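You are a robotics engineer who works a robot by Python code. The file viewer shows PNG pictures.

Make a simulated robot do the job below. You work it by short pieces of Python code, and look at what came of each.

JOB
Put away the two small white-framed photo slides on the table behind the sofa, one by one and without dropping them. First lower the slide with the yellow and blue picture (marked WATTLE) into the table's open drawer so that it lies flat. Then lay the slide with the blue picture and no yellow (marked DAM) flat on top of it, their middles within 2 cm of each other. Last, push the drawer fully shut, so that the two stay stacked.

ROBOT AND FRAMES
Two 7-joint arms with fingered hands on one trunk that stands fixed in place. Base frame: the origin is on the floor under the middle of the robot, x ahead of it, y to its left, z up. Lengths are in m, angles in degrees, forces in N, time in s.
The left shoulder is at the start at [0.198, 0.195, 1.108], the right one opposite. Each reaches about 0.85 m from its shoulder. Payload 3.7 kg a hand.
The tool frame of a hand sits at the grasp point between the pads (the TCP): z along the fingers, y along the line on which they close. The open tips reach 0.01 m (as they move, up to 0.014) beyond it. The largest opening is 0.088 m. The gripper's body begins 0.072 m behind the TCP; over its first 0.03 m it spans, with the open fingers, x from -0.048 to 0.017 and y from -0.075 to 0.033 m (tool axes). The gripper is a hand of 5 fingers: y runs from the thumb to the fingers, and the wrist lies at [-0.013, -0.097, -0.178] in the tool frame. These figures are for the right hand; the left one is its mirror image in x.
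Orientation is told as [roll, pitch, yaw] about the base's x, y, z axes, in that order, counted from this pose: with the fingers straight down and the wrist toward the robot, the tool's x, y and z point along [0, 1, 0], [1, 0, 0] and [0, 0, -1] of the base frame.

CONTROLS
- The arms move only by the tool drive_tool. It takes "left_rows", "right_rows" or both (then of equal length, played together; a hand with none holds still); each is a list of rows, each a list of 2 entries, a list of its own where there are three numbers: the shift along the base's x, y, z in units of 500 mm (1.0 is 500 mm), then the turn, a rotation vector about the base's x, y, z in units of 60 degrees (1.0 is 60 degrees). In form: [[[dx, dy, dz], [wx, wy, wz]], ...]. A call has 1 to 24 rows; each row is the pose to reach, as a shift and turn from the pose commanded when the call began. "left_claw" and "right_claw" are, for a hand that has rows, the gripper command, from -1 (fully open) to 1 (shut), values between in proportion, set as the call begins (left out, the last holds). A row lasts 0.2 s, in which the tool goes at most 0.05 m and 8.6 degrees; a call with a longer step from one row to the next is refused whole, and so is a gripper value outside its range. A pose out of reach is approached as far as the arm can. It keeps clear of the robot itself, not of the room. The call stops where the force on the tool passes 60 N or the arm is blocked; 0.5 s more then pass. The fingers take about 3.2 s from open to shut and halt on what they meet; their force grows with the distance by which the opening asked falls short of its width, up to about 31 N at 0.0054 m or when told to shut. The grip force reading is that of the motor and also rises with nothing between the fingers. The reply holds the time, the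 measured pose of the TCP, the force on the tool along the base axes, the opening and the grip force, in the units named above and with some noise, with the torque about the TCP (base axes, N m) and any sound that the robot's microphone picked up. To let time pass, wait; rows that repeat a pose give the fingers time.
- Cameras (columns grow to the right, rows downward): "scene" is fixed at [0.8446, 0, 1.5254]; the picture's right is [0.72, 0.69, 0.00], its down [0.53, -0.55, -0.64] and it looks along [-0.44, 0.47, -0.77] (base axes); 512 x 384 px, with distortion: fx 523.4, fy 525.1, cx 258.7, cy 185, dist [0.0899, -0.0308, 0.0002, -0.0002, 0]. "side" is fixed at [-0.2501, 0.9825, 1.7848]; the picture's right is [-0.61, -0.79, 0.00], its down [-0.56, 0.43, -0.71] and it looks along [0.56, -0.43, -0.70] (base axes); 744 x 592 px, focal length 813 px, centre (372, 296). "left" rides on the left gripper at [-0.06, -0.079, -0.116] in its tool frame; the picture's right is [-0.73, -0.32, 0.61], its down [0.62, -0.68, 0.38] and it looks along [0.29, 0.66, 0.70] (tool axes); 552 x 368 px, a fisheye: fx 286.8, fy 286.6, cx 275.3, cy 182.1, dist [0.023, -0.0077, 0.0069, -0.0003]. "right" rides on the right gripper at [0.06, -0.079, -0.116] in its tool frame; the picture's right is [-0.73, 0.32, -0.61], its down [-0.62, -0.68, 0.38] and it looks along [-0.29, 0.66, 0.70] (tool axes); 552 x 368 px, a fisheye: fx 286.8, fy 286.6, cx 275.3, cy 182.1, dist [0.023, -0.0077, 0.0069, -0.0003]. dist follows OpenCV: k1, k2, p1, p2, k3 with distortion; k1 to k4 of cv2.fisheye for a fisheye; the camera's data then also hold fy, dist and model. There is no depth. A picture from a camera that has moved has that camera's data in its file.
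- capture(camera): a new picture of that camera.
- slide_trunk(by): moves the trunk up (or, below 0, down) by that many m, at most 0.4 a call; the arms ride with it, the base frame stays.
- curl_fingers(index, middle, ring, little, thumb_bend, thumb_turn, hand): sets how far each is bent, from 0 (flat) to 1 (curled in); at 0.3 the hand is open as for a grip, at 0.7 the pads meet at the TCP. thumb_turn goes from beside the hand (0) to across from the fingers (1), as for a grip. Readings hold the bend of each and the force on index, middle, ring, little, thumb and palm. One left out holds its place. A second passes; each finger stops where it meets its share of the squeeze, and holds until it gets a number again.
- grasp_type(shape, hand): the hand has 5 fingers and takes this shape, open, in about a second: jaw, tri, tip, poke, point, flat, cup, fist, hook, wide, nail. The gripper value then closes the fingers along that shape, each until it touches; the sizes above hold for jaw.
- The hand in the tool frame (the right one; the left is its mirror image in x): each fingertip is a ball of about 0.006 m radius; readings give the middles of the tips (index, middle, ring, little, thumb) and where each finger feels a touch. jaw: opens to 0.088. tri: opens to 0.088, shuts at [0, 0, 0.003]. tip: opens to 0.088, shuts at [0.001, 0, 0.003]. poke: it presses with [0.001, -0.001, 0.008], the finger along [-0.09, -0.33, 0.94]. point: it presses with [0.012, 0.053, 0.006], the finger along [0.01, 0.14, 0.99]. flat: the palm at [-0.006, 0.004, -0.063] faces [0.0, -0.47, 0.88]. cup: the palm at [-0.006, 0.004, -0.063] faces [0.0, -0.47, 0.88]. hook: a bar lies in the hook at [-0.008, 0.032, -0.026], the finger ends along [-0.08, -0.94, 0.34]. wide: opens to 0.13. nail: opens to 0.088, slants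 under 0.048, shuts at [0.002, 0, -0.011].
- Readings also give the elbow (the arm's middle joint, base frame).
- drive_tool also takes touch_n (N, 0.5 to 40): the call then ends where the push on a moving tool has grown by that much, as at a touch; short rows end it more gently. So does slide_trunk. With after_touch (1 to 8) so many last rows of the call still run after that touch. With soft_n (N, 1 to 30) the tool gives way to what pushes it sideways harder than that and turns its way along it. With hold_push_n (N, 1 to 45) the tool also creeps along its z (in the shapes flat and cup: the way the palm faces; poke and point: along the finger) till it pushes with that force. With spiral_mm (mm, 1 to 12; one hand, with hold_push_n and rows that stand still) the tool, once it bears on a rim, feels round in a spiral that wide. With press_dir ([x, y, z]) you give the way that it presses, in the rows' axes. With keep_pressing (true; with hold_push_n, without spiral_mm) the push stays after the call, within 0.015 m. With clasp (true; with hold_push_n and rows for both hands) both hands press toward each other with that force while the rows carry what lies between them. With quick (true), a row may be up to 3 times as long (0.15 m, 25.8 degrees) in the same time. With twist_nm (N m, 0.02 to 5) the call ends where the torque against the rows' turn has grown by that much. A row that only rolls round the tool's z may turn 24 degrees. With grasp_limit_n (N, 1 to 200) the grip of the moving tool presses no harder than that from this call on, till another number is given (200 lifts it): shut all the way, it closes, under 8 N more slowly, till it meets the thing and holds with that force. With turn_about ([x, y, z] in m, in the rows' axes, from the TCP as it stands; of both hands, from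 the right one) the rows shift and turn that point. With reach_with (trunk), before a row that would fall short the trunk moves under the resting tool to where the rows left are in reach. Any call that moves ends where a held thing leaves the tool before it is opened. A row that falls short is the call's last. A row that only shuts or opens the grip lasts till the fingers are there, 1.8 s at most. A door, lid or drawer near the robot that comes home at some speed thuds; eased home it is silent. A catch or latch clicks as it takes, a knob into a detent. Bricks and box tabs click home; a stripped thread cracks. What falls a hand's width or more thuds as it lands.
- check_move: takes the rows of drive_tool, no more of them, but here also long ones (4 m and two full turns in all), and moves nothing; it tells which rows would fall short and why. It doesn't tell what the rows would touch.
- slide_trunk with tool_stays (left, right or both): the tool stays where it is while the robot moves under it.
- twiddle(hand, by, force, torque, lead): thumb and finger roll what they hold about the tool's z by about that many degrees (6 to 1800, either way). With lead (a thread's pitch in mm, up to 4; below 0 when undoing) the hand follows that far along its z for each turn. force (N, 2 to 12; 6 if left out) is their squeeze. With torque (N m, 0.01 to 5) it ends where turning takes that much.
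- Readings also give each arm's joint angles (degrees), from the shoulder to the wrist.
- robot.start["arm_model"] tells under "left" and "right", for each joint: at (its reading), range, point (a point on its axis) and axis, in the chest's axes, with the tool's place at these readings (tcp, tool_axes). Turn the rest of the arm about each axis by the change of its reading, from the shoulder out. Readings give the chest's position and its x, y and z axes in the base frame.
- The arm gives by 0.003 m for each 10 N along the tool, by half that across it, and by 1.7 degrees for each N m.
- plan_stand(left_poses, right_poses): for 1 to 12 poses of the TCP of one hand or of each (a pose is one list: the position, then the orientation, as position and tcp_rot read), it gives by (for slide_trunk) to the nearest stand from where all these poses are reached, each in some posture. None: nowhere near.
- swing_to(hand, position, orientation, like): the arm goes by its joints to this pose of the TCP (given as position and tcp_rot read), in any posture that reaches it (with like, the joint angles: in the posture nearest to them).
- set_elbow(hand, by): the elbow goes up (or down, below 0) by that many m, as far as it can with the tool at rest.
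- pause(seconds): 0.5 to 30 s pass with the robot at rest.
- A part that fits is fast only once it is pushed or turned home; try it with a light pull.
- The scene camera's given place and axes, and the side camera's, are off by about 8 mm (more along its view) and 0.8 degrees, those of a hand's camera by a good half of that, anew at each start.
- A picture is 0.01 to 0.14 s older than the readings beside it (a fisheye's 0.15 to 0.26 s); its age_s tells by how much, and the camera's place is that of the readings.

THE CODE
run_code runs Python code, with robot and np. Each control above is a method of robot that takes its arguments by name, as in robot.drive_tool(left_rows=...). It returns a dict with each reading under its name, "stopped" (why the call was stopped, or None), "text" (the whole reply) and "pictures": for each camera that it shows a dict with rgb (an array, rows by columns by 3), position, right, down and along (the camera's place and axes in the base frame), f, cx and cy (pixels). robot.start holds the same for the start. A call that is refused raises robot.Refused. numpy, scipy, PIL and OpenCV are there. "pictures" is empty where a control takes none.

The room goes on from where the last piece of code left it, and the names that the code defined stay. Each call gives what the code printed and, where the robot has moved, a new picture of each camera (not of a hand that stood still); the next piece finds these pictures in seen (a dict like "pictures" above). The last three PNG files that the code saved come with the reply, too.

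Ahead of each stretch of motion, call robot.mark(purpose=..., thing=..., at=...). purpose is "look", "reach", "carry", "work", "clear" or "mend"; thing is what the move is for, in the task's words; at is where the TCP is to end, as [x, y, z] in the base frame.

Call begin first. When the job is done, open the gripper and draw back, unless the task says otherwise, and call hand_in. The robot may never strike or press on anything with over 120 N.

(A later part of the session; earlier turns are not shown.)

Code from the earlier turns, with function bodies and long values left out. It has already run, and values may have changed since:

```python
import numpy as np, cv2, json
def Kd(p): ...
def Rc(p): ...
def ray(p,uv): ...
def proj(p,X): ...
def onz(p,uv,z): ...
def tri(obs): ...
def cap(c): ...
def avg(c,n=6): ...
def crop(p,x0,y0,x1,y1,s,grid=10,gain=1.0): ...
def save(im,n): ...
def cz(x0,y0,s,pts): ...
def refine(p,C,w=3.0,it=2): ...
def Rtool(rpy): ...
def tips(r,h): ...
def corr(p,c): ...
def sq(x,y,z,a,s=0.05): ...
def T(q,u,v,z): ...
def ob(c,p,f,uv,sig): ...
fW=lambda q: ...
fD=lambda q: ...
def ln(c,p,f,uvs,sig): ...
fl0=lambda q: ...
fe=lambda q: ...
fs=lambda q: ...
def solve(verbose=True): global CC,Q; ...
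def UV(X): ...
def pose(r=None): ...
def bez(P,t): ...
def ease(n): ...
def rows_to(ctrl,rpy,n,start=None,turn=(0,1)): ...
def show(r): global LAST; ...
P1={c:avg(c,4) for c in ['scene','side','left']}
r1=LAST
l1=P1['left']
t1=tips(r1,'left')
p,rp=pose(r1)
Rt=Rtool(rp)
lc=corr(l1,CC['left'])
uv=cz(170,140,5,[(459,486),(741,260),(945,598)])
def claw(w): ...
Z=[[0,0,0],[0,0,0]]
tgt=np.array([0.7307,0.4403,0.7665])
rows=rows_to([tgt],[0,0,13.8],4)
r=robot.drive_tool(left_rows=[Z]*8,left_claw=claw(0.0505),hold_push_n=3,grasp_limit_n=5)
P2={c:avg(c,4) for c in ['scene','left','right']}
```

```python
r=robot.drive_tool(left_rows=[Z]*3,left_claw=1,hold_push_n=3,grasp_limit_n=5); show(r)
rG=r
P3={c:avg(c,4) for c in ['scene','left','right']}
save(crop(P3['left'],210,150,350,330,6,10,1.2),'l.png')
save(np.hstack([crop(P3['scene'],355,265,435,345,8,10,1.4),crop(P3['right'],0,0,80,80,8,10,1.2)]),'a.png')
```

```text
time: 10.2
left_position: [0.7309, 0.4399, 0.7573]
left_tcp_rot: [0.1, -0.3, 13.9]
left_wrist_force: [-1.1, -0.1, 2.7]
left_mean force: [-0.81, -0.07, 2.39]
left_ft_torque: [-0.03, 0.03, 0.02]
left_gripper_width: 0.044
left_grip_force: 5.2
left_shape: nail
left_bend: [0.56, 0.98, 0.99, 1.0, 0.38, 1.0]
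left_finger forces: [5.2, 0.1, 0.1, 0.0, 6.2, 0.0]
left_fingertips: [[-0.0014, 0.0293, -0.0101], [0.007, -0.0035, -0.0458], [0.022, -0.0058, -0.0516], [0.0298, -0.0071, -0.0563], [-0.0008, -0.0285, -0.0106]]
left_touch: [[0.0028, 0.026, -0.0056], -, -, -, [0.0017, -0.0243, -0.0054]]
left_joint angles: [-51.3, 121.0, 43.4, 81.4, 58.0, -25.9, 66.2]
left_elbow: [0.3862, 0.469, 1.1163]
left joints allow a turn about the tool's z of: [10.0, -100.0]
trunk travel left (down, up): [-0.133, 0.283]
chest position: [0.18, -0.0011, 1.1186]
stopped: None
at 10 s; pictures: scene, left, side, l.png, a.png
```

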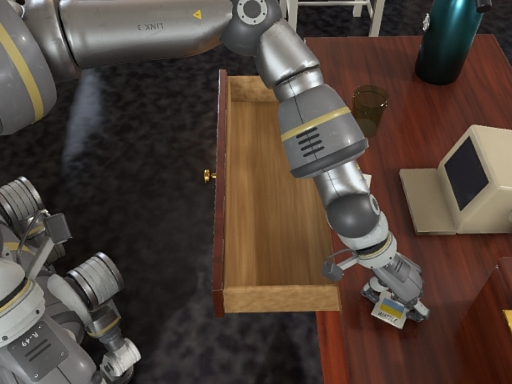

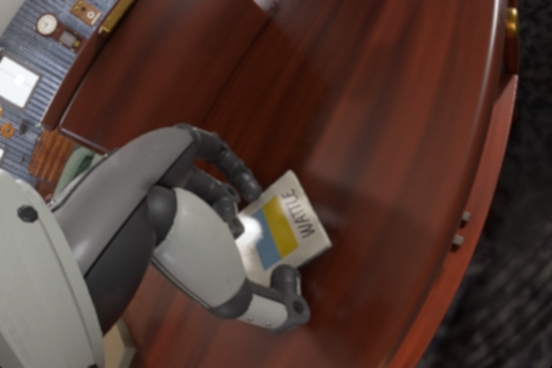

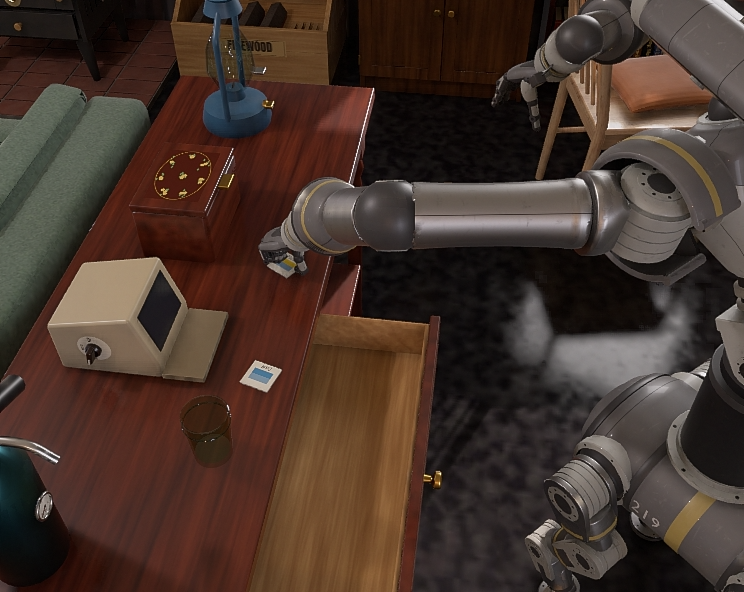

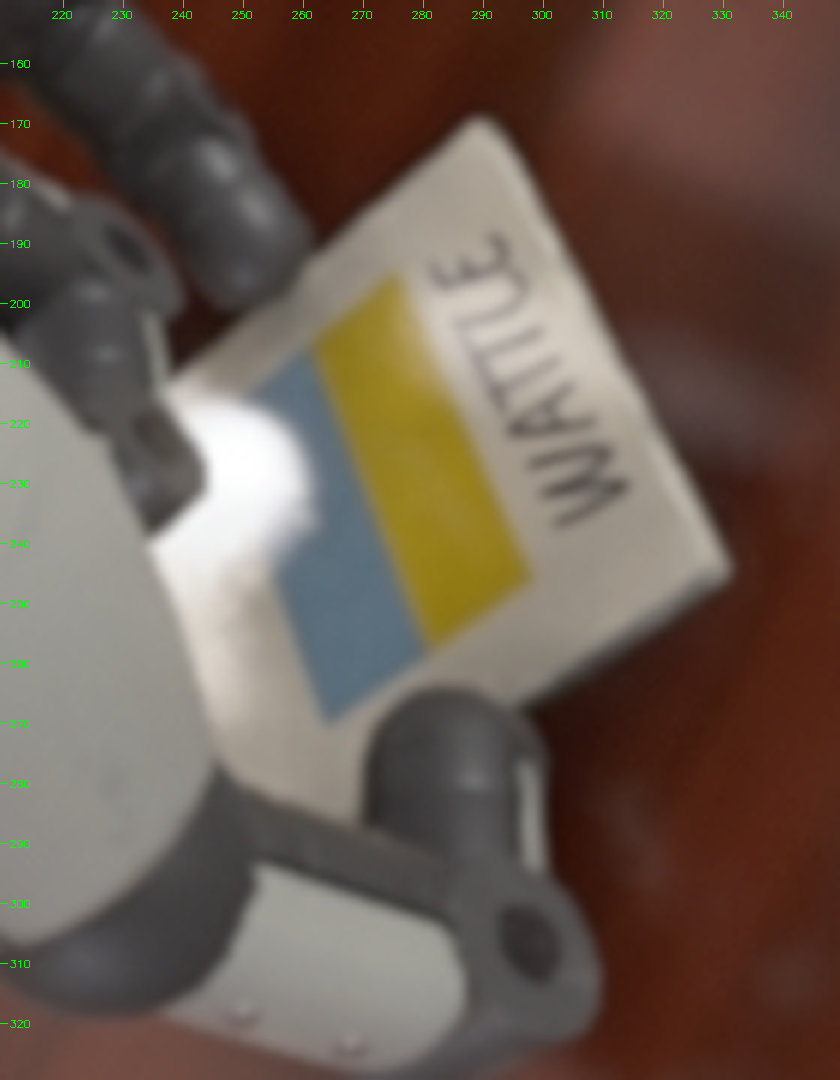

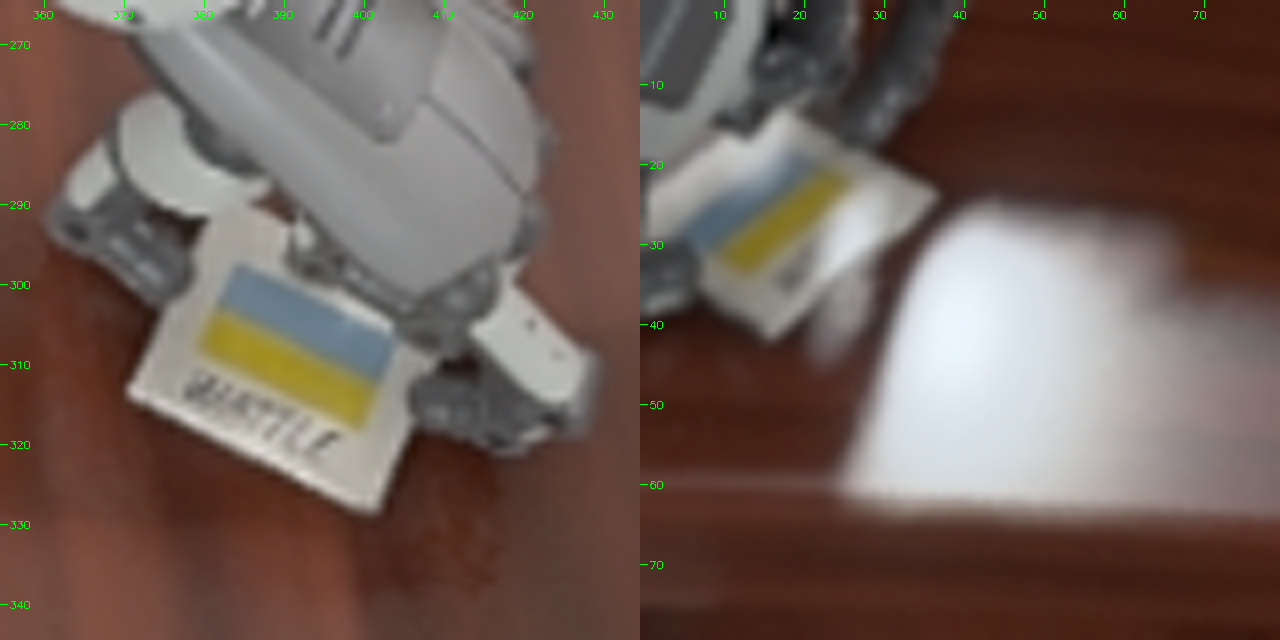

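```python
PP=T(Q,.668,0.0,.634)
robot.mark(purpose="carry",thing="the slide marked WATTLE",at=[float(x) for x in PP])
r=robot.drive_tool(left_rows=[[[0,0,z/.5],[0,0,0]] for z in (.004,.011,.019,.027)]); show(r)
P4={c:avg(c,4) for c in ['scene','left','right']}
save(crop(P4['left'],210,150,350,330,6,10,1.2),'l.png')
save(np.hstack([crop(P4['scene'],355,255,435,335,8,10,1.4),crop(P4['right'],0,0,80,80,8,10,1.2)]),'a.png')
```

```text
time: 11.3
left_position: [0.7301, 0.4409, 0.7815]
left_tcp_rot: [0.1, -0.3, 13.8]
left_wrist_force: [-1.3, -0.3, -0.3]
left_ft_torque: [0.0, 0.0, -0.01]
left_gripper_width: 0.044
left_grip_force: 4.8
left_shape: nail
left_bend: [0.56, 1.0, 1.0, 1.0, 0.38, 1.0]
left_finger forces: [5.0, 0.1, 0.0, 0.1, 5.1, 0.0]
left_fingertips: [[-0.0014, 0.0293, -0.0101], [0.007, -0.0014, -0.0477], [0.0213, -0.0052, -0.0539], [0.0305, -0.0053, -0.0587], [-0.0014, -0.0273, -0.0111]]
left_touch: [[0.0035, 0.0255, -0.0049], -, -, -, [0.002, -0.0245, -0.0049]]
left_joint angles: [-46.8, 119.5, 42.4, 83.9, 61.3, -28.3, 62.5]
left_elbow: [0.3775, 0.4752, 1.1287]
left joints allow a turn about the tool's z of: [10.0, -110.0]
trunk travel left (down, up): [-0.133, 0.283]
chest position: [0.1802, -0.001, 1.1186]
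stopped: None
at 11 s; pictures: scene, left, side, l.png, a.png
```

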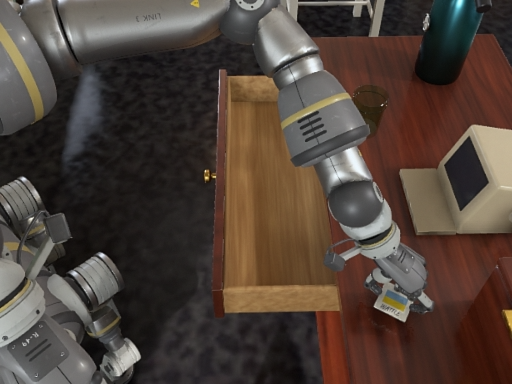

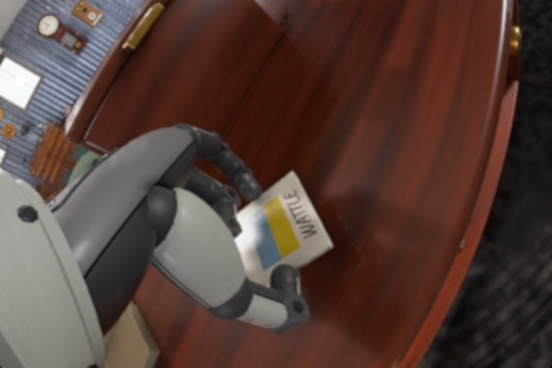

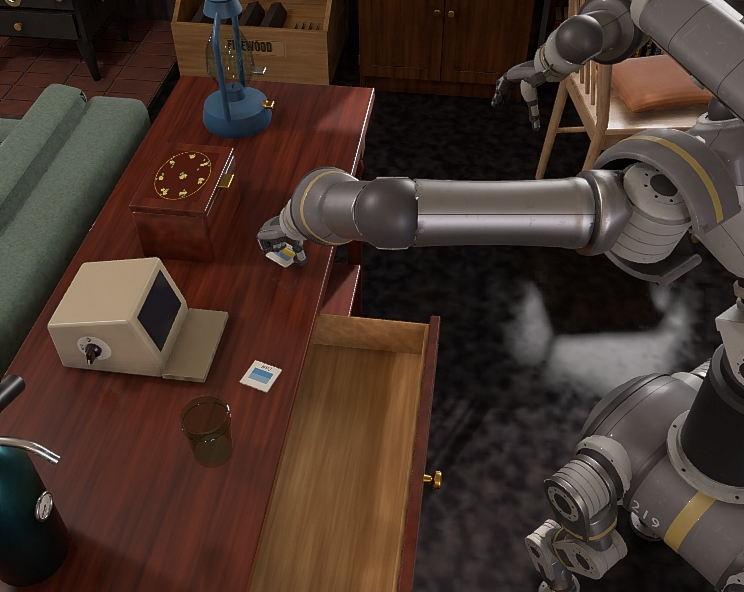

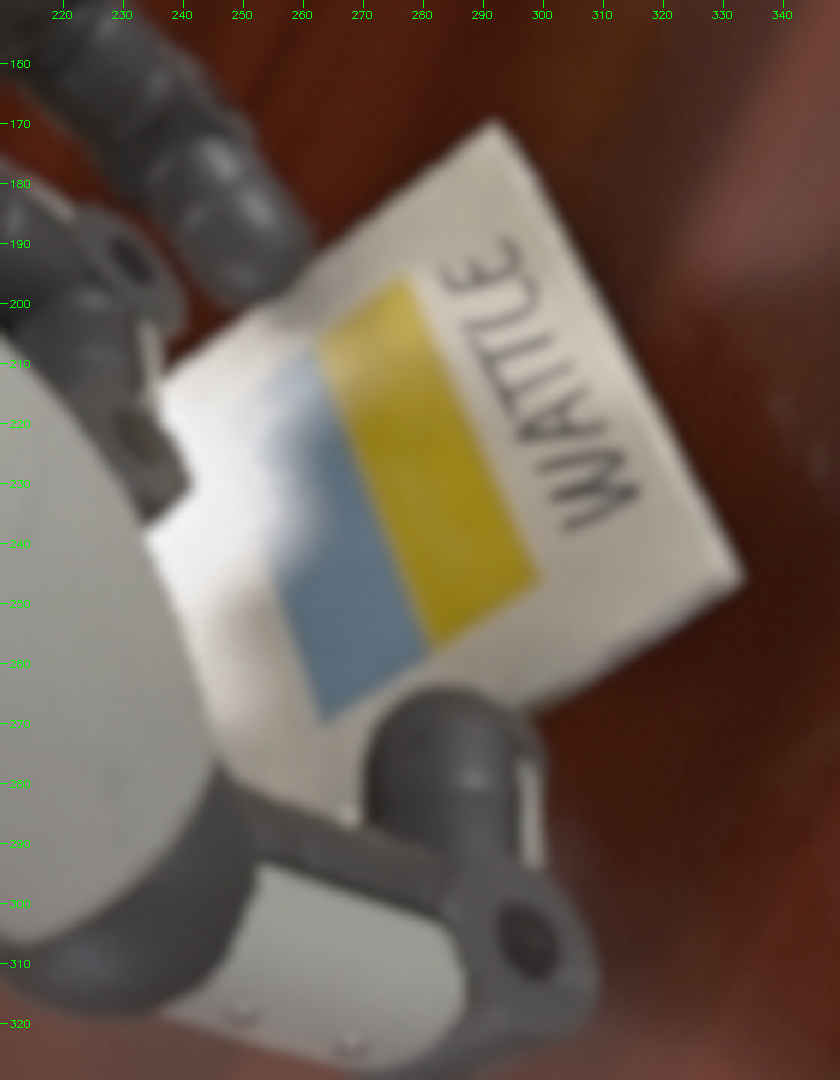

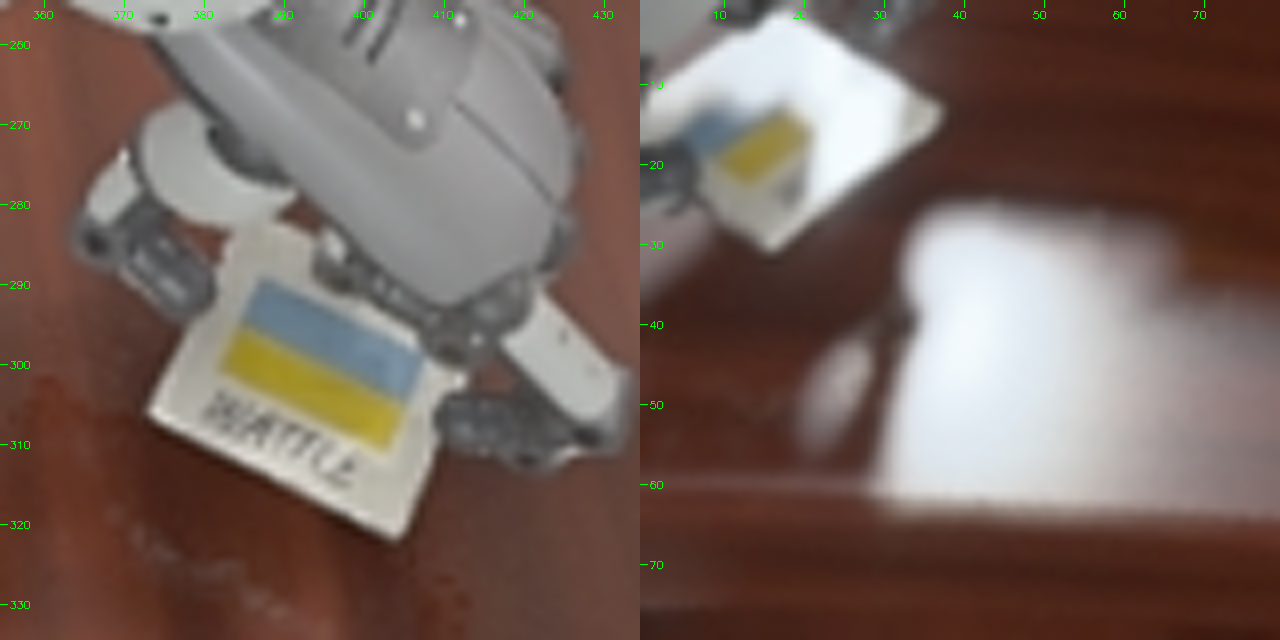

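```python
ctrl=[T(Q,.73,-.12,.82),T(Q,.668,0,.82),T(Q,.668,0,.80),T(Q,.668,0,.652)]
rows=rows_to(ctrl,[0,0,45],20,turn=(0,.7))
p0,_=pose()
path=np.array([UV(p0+np.array(a)*.5) for a,b in rows]); print(path)
ok=all((z>.778) or (u<.69) for u,v,z in path); print(ok)
ck=robot.check_move(left_rows=rows)['text']; print(ck)
if ok and 'every row is in reach' in ck:
    r=robot.drive_tool(left_rows=rows); show(r)
    r5=r; P5={c:avg(c,3) for c in ['scene','left','side']}
    save(crop(P5['left'],210,150,350,330,6,10,1.2),'l.png')
    save(crop(P5['scene'],180,130,360,320,5,10,1.2),'a.png')
```

```text
[[ 0.8255 -0.2048  0.7823]
 [ 0.8198 -0.1996  0.7845]
 [ 0.811  -0.1912  0.7878]
 [ 0.7995 -0.1797  0.7918]
 [ 0.786  -0.1653  0.7961]
 [ 0.7709 -0.1484  0.8004]
 [ 0.7549 -0.129   0.8043]
 [ 0.7383 -0.1077  0.8072]
 [ 0.7217 -0.0849  0.8084]
 [ 0.7054 -0.0612  0.8068]
 [ 0.6902 -0.0377  0.7999]
 [ 0.6782 -0.018   0.7839]
 [ 0.6718 -0.0069  0.7602]
 [ 0.6693 -0.0024  0.7353]
 [ 0.6684 -0.0008  0.7123]
 [ 0.6681 -0.0002  0.6922]
 [ 0.668  -0.      0.6755]
 [ 0.668  -0.      0.6628]
 [ 0.668  -0.      0.6548]
 [ 0.668   0.      0.652 ]]
True
every row is in reach
left fingertips at the last pose, as now bent (base frame): [[0.493, 0.493, 0.663], [0.466, 0.477, 0.701], [0.454, 0.485, 0.707], [0.447, 0.492, 0.711], [0.454, 0.453, 0.664]]
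time: 15.8
left_position: [0.4732, 0.4719, 0.6546]
left_tcp_rot: [0.0, 0.0, 45.0]
left_wrist_force: [1.3, 0.2, -0.3]
left_ft_torque: [-0.02, 0.01, 0.02]
left_gripper_width: 0.0436
left_grip_force: 5.6
left_shape: nail
left_bend: [0.56, 1.0, 1.0, 1.0, 0.38, 1.0]
left_finger forces: [5.1, 0.0, 0.0, 0.0, 5.2, 0.0]
left_fingertips: [[-0.0014, 0.0293, -0.0101], [0.007, -0.0014, -0.0477], [0.0213, -0.0052, -0.0539], [0.0305, -0.0053, -0.0587], [-0.0014, -0.0273, -0.0111]]
left_touch: [[0.0031, 0.0259, -0.0051], -, -, -, [0.0021, -0.0239, -0.0052]]
left_joint angles: [-47.6, 101.5, 15.7, 113.0, 6.6, -51.0, 134.4]
left_elbow: [0.2775, 0.5198, 1.0941]
left joints allow a turn about the tool's z of: [340.0, -80.0]
trunk travel left (down, up): [-0.133, 0.283]
chest position: [0.18, -0.0007, 1.1177]
stopped: None
at 16 s; pictures: scene, left, side, l.png, a.png
```

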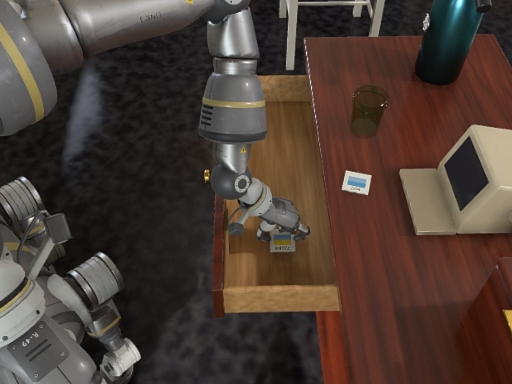

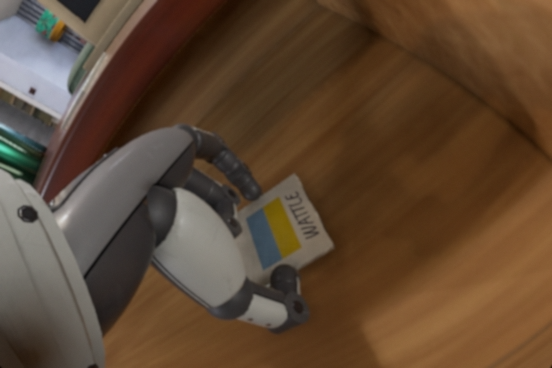

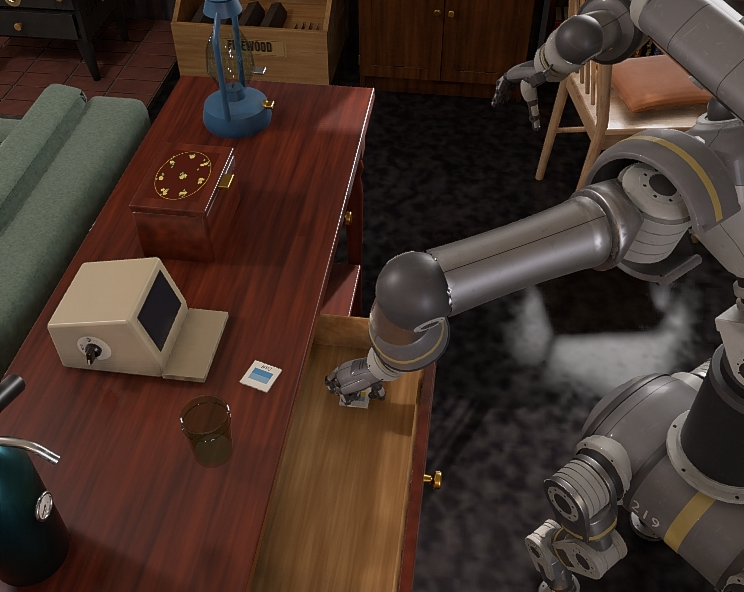

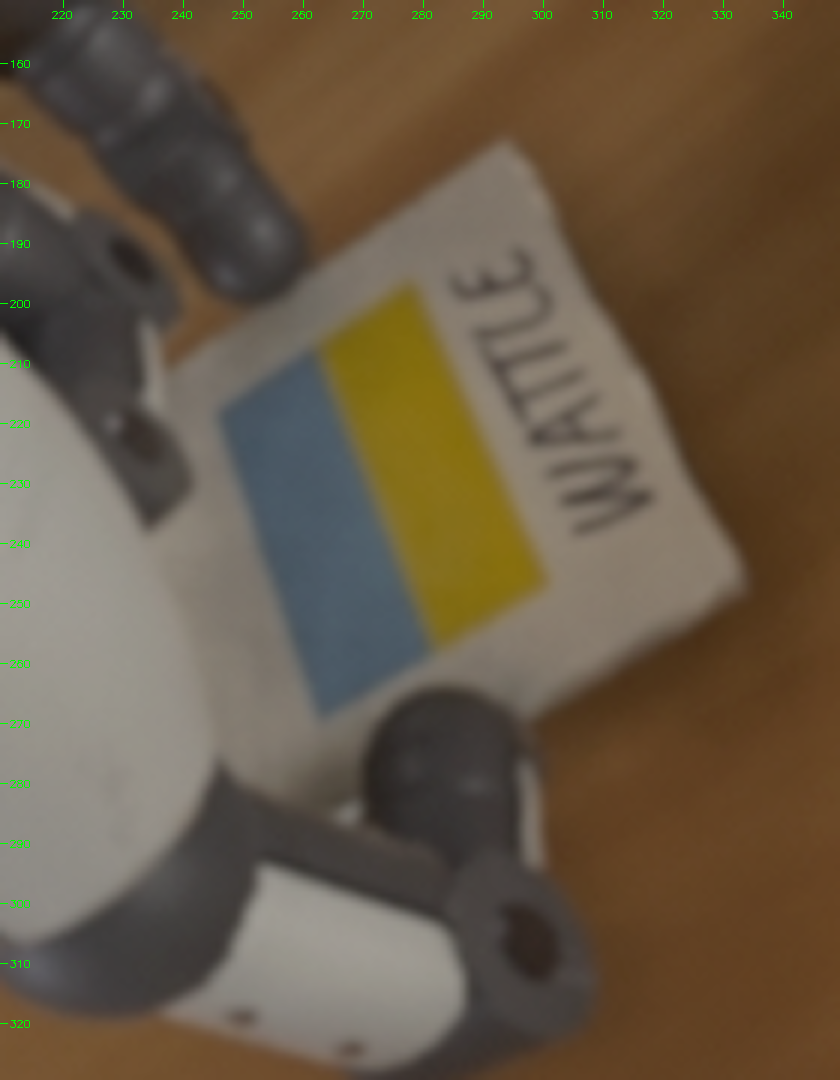

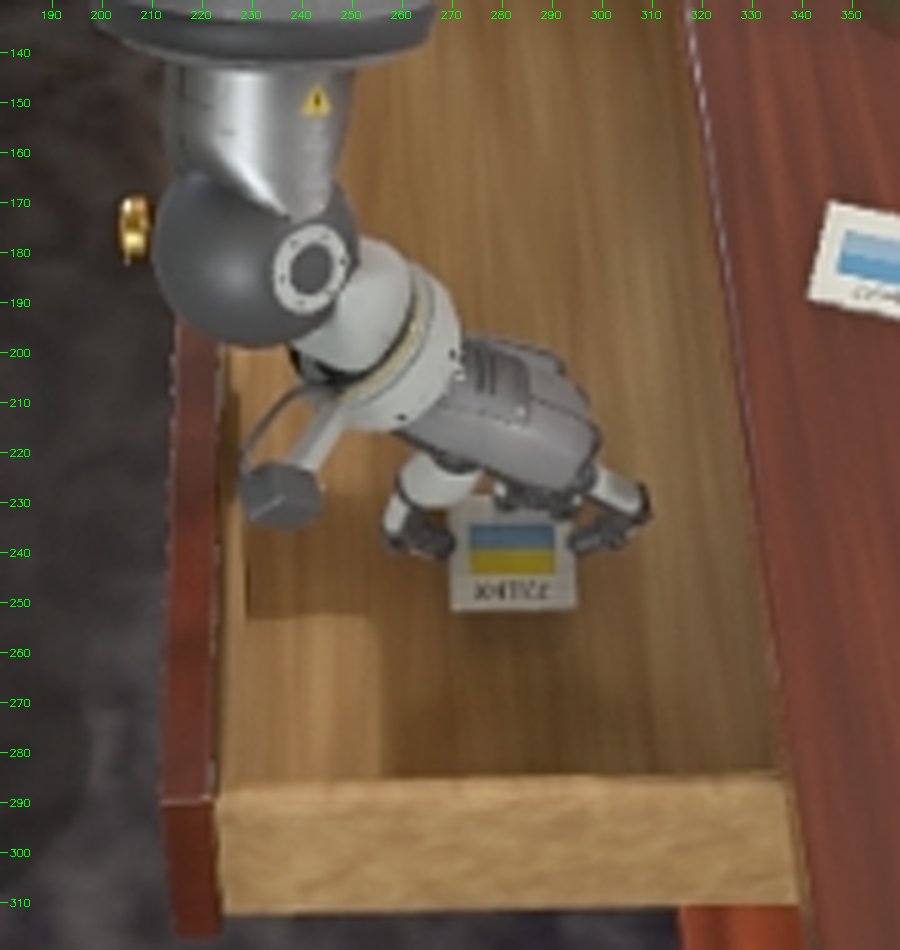

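```python
zs=[.004,.008,.012,.015,.0175,.0195,.021,.0225,.024,.0255,.027,.0285,.030]
r=robot.drive_tool(left_rows=[[[0,0,-z/.5],[0,0,0]] for z in zs],touch_n=1.8); show(r)
r6=r; P6={c:avg(c,3) for c in ['scene','left']}
save(crop(P6['left'],210,150,350,330,6,10,1.2),'l.png')
save(crop(P6['scene'],180,130,360,320,5,10,1.2),'a.png')
```

```text
time: 18.2
left_position: [0.4727, 0.4738, 0.6314]
left_tcp_rot: [0.0, 0.0, 45.0]
left_wrist_force: [0.2, -0.5, 0.6]
left_ft_torque: [0.0, -0.01, -0.03]
left_gripper_width: 0.0442
left_grip_force: 5.7
left_shape: nail
left_bend: [0.56, 1.0, 1.0, 1.0, 0.38, 1.0]
left_finger forces: [5.6, 0.1, 0.0, 0.1, 4.6, 0.0]
left_fingertips: [[0.0003, 0.0291, -0.0109], [0.007, -0.0014, -0.0477], [0.0213, -0.0052, -0.0539], [0.0305, -0.0053, -0.0587], [-0.0014, -0.0273, -0.0111]]
left_touch: [[0.003, 0.026, -0.005], -, -, -, [0.0012, -0.0241, -0.0049]]
left_joint angles: [-55.9, 106.4, 19.0, 109.4, 3.8, -50.3, 142.0]
left_elbow: [0.3034, 0.5142, 1.086]
left joints allow a turn about the tool's z of: [50.0, -80.0]
trunk travel left (down, up): [-0.133, 0.283]
chest position: [0.18, -0.0007, 1.1177]
stopped in row 10 (left hand): the force on the tool changed by as much as was asked; the commanded pose now lies on the row's line, as far along as the tool got
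stopped: stopped in row 10 (left hand): the force on the tool changed by as much as was asked; the commanded pose now lies on the row's line, as far along as the tool got
at 18 s; pictures: scene, left, side, l.png, a.png
```

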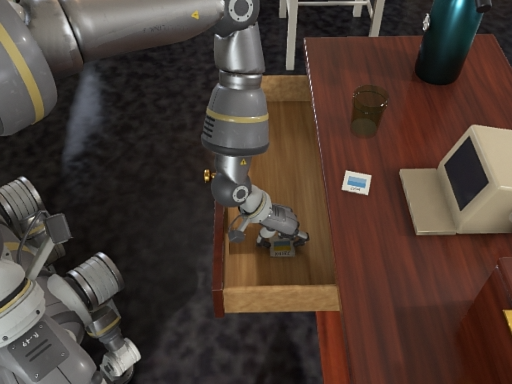

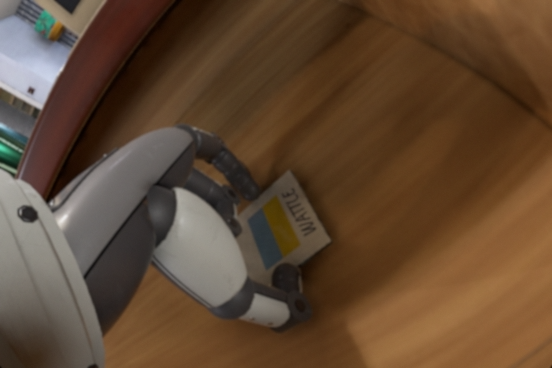

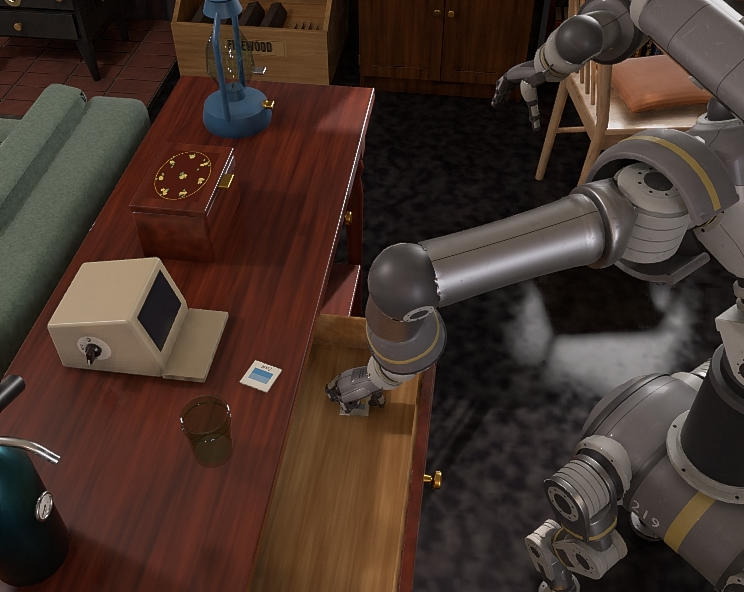

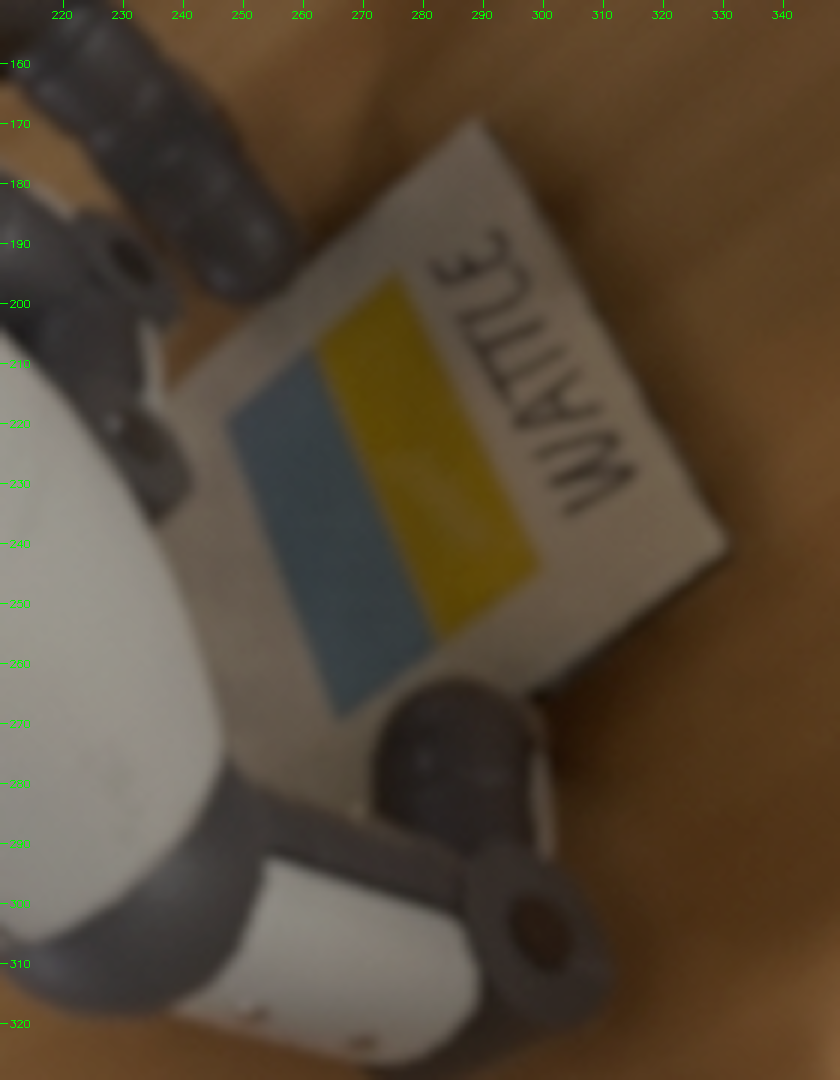

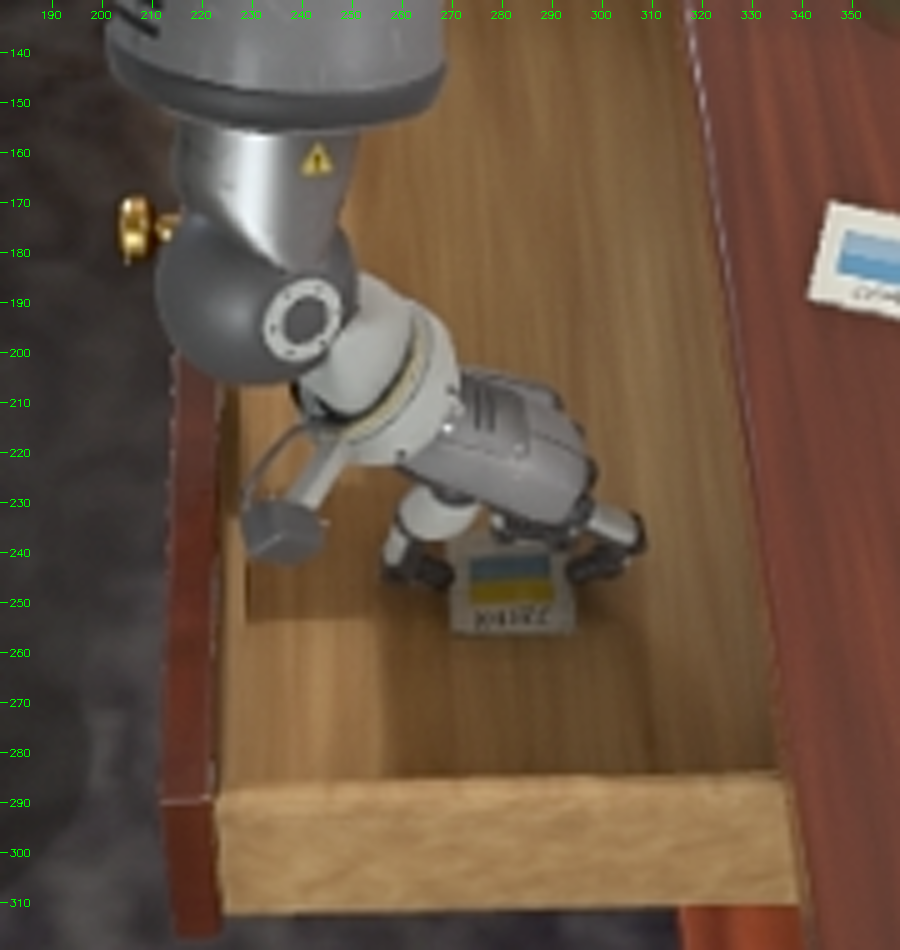

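```python
p,_=pose()
robot.mark(purpose="clear",thing="the slide marked WATTLE",at=[float(p[0]),float(p[1]),float(p[2]+.004)])
r=robot.drive_tool(left_rows=[[[0,0,z/.5],[0,0,0]] for z in (.0003,.0012,.0028,.004)],left_claw=claw(0.054)); show(r)
P7={c:avg(c,3) for c in ['scene','left']}
save(crop(P7['left'],210,150,350,330,6,10,1.5),'l.png')
```

```text
time: 20.3
left_position: [0.472, 0.4723, 0.635]
left_tcp_rot: [0.0, -0.1, 45.0]
left_wrist_force: [0.3, -0.3, 1.5]
left_ft_torque: [0.03, -0.02, -0.02]
left_gripper_width: 0.0565
left_grip_force: 0.0
left_shape: nail
left_bend: [0.45, 0.98, 1.0, 1.0, 0.38, 1.0]
left_finger forces: [1.6, 0.1, 0.1, 0.0, 0.1, 0.1]
left_fingertips: [[-0.0002, 0.0369, -0.0053], [0.0067, -0.0029, -0.0465], [0.0205, -0.0045, -0.0533], [0.0311, -0.0057, -0.0566], [-0.001, -0.0341, -0.0076]]
left_touch: [[-0.0024, 0.0376, 0.0015], -, -, -, -]
left_joint angles: [-54.5, 105.5, 18.5, 110.1, 4.1, -50.4, 140.7]
left_elbow: [0.2991, 0.5121, 1.0883]
left joints allow a turn about the tool's z of: [50.0, -80.0]
trunk travel left (down, up): [-0.133, 0.283]
chest position: [0.18, -0.0008, 1.1177]
stopped: None
at 20 s; pictures: scene, left, side, l.png
```

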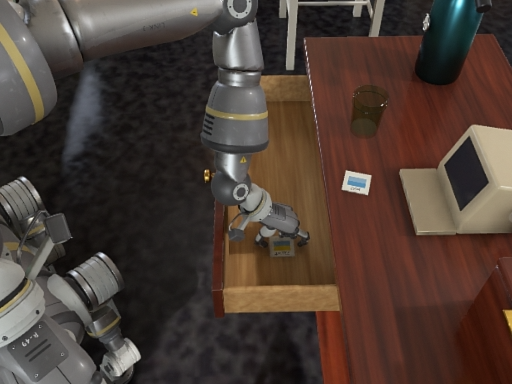

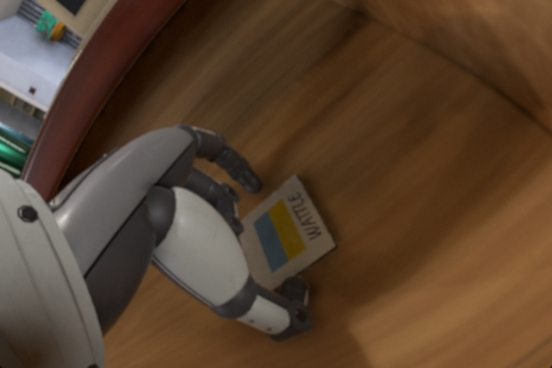

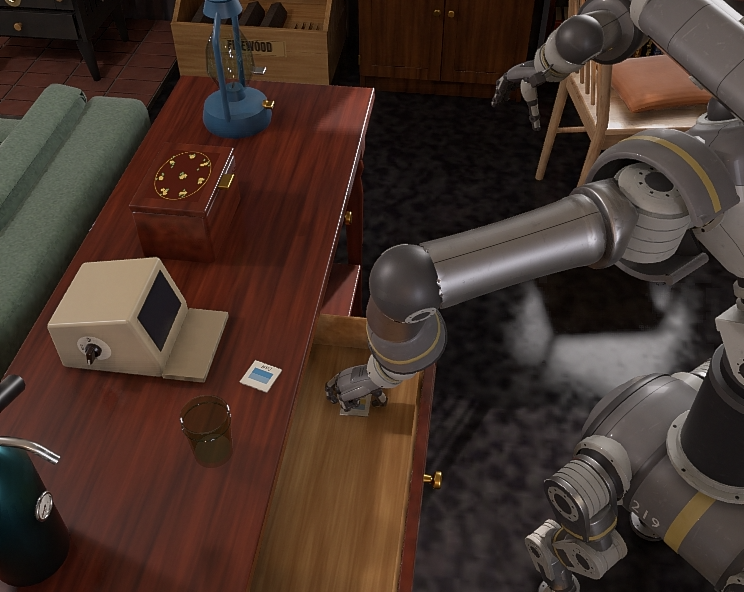

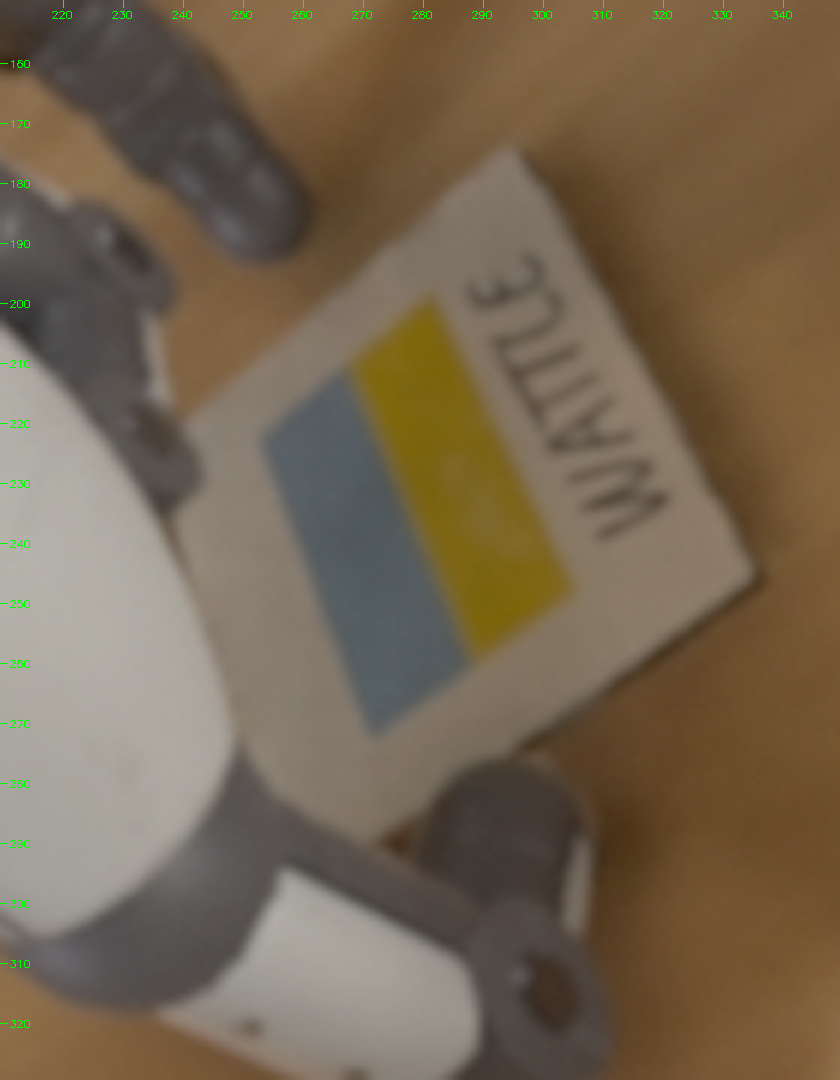

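```python
PD=np.array([Q['Dx'],Q['Dy'],0.7577])
robot.mark(purpose="reach",thing="the slide marked DAM",at=[float(x) for x in PD])
p0,_=pose()
ctrl=[np.r_[p0[:2],.79],np.r_[p0[:2],.84],np.r_[PD[:2],.85],np.r_[PD[:2],.776]]
rows=rows_to(ctrl,[0,0,29],15,turn=(.3,.95))
path=np.array([UV(p0+np.array(a)*.5) for a,b in rows]); print(path)
ok=all((z>.775) or (u<.69) for u,v,z in path); print(ok)
ck=robot.check_move(left_rows=rows)['text']; print(ck)
if ok and 'every row is in reach' in ck:
    r=robot.drive_tool(left_rows=rows); show(r)
    r8=r; P8={c:avg(c,4) for c in ['scene','left','side']}
    save(crop(P8['left'],210,150,370,330,6,10,1.2),'l.png')
    save(np.hstack([crop(P8['scene'],320,140,400,220,8,10,1.3),crop(P8['scene'],245,205,325,285,8,10,1.3)]),'a.png')
```

```text
[[ 0.6677 -0.0014  0.6392]
 [ 0.6677 -0.0014  0.6509]
 [ 0.6678 -0.0014  0.6691]
 [ 0.6683 -0.0012  0.6925]
 [ 0.6699 -0.0006  0.7199]
 [ 0.6741  0.0011  0.7499]
 [ 0.6839  0.0051  0.7802]
 [ 0.7026  0.0127  0.8056]
 [ 0.7289  0.0234  0.8203]
 [ 0.7568  0.0347  0.8237]
 [ 0.7816  0.0448  0.8184]
 [ 0.8001  0.0523  0.8063]
 [ 0.8096  0.0561  0.7916]
 [ 0.8122  0.0572  0.7802]
 [ 0.8123  0.0572  0.776 ]]
True
every row is in reach
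left fingertips at the last pose, as now bent (base frame): [[0.565, 0.635, 0.781], [0.527, 0.622, 0.822], [0.518, 0.633, 0.829], [0.512, 0.641, 0.833], [0.504, 0.6, 0.784]]
time: 23.7
left_position: [0.5326, 0.6172, 0.7762]
left_tcp_rot: [0.1, 0.3, 29.2]
left_wrist_force: [0.3, -0.1, -0.3]
left_ft_torque: [0.01, -0.01, 0.03]
left_gripper_width: 0.0542
left_grip_force: 0.0
left_shape: nail
left_bend: [0.5, 0.93, 0.95, 0.97, 0.38, 1.0]
left_finger forces: [0.0, 0.0, 0.0, 0.1, 0.1, 0.1]
left_fingertips: [[-0.0001, 0.0328, -0.0075], [0.0071, -0.0027, -0.0402], [0.0209, -0.0058, -0.0467], [0.0299, -0.0063, -0.0519], [0.0004, -0.0333, -0.0083]]
left_joint angles: [-39.2, 78.7, 46.9, 93.5, 59.7, -36.2, 39.9]
left_elbow: [0.1603, 0.5264, 1.0728]
left joints allow a turn about the tool's z of: [10.0, -170.0]
trunk travel left (down, up): [-0.133, 0.283]
chest position: [0.1803, -0.0005, 1.118]
stopped: None
at 24 s; pictures: scene, left, side, l.png, a.png
```

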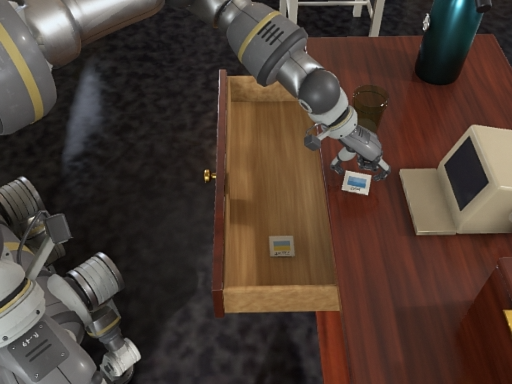

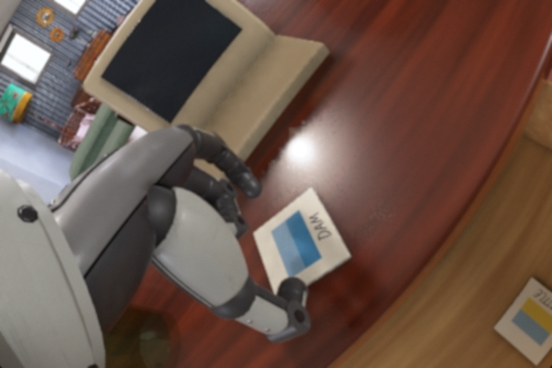

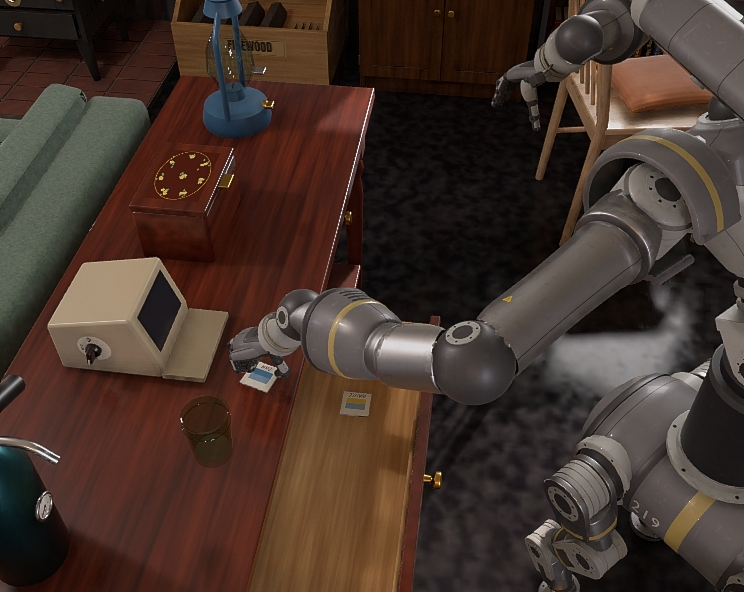

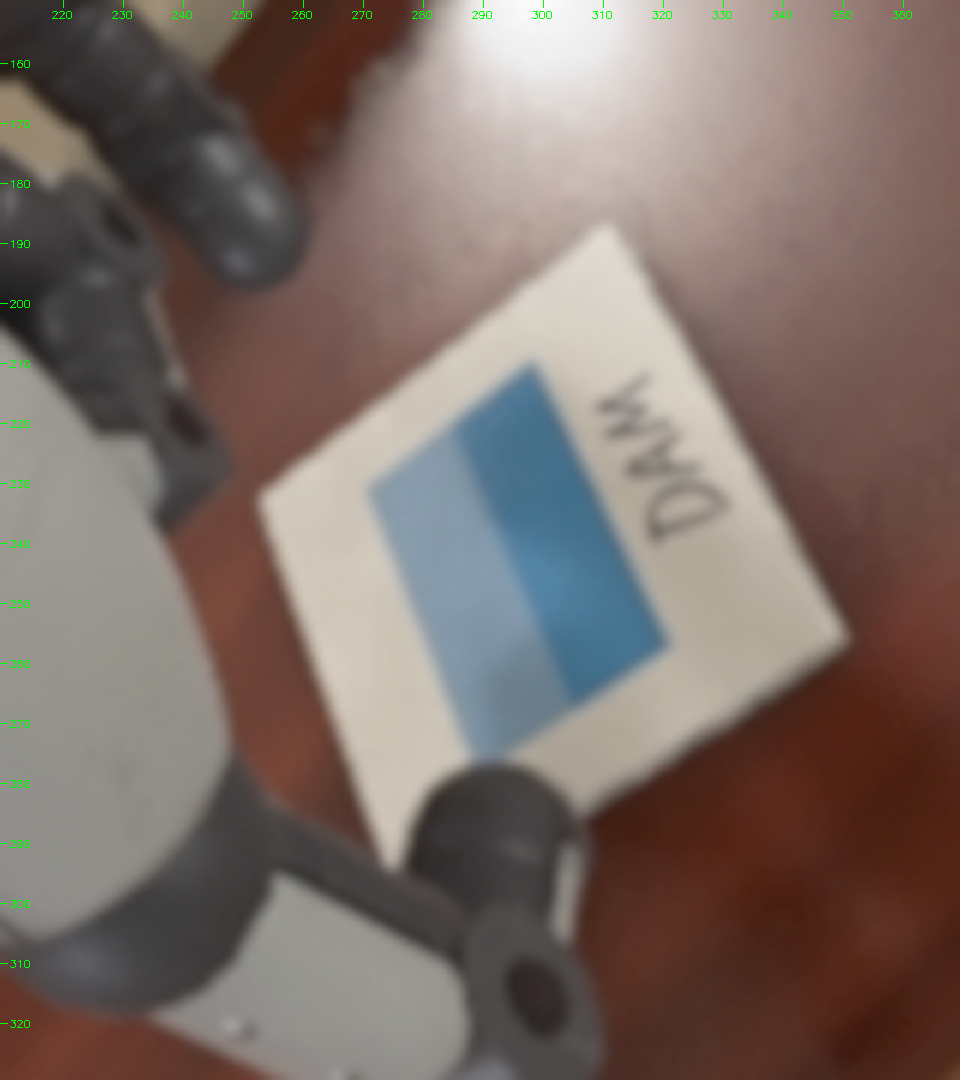

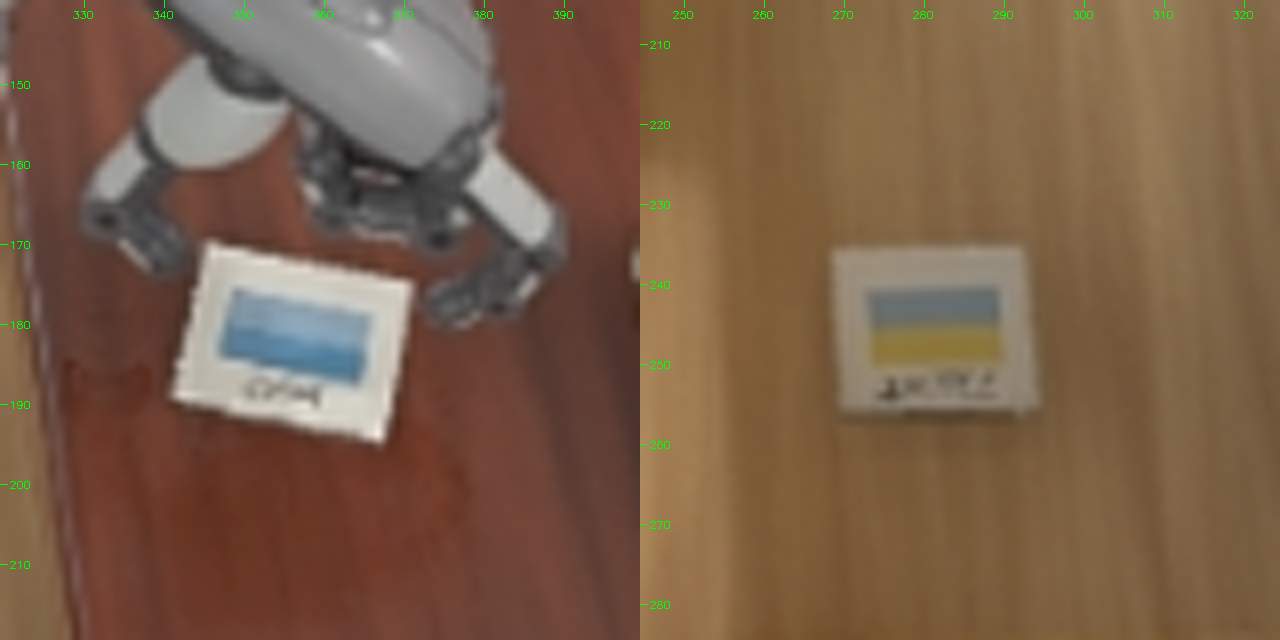

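```python
def sqfit(p,uv,z,cam):
    pc=corr(p,CC[cam]); return np.array([onz(pc,x,z) for x in uv])
for z in (.762,.7625,.763):
    X=sqfit(P8['left'],cz(210,150,6,[(254,497),(607,220),(853,636)]),z,'left')
    print(z,(X[0]+X[2])/2,np.linalg.norm(X[0]-X[1]),np.linalg.norm(X[2]-X[1]),np.degrees(np.arctan2(*(X[1]-X[2])[[1,0]])),np.degrees(np.arctan2(*(X[0]-X[1])[[1,0]]))-90)
print('pic centre',sqfit(P8['left'],cz(210,150,6,[(366,489),(674,647)]),.7625,'left').mean(0))
# WATTLE at grip, tool frame
p,rp=pose(rG); c=sqfit(P3['left'],cz(210,150,6,[(398,272),(327,727)]),.7627,'left').mean(0); print('W in grip',(c-p)@Rtool(rp))
# WATTLE in the drawer
Wd_sc=refine(P8['scene'],cz(245,205,8,[(830-640,247),(1023-640,245),(1042-640,408),(840-640,410)]),2.5)
X=sqfit(P8['scene'],Wd_sc,.6365,'scene'); print(X,X.mean(0),np.degrees(np.arctan2(*(X[1]-X[0]+X[2]-X[3])[[1,0]])))
Wd_sd=refine(P8['side'],proj(corr(P8['side'],CC['side']),X),2.5)
X2=sqfit(P8['side'],Wd_sd,.6365,'side'); print(X2.mean(0),np.degrees(np.arctan2(*(X2[1]-X2[0]+X2[2]-X2[3])[[1,0]])))
print(sqfit(P7['left'],cz(210,150,6,[(432,293),(373,740)]),.6365,'left').mean(0))
```

```text
0.762 [0.5313 0.6154 0.762 ] 0.049479800877880446 0.05010215896962162 30.429692242486755 28.330115543178835
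0.7625 [0.5312 0.615  0.7625] 0.04929109909385595 0.04991108369014788 30.42969224248669 28.330115543178763
0.763 [0.531  0.6147 0.763 ] 0.04910239730983145 0.049720008410674046 30.4296922424867 28.330115543178707
pic centre [0.531  0.6157 0.7625]
W in grip [-0.0005 -0.0007 -0.0054]
[[0.4375 0.4721 0.6365]
 [0.4729 0.5077 0.6365]
 [0.5081 0.473  0.6365]
 [0.4729 0.4381 0.6365]] [0.4729 0.4727 0.6365] 44.943087091522
[0.4733 0.4721 0.6365] 46.68540052689139
[0.4737 0.4707 0.6365]
at 24 s; pictures: none, as the robot has not moved
```

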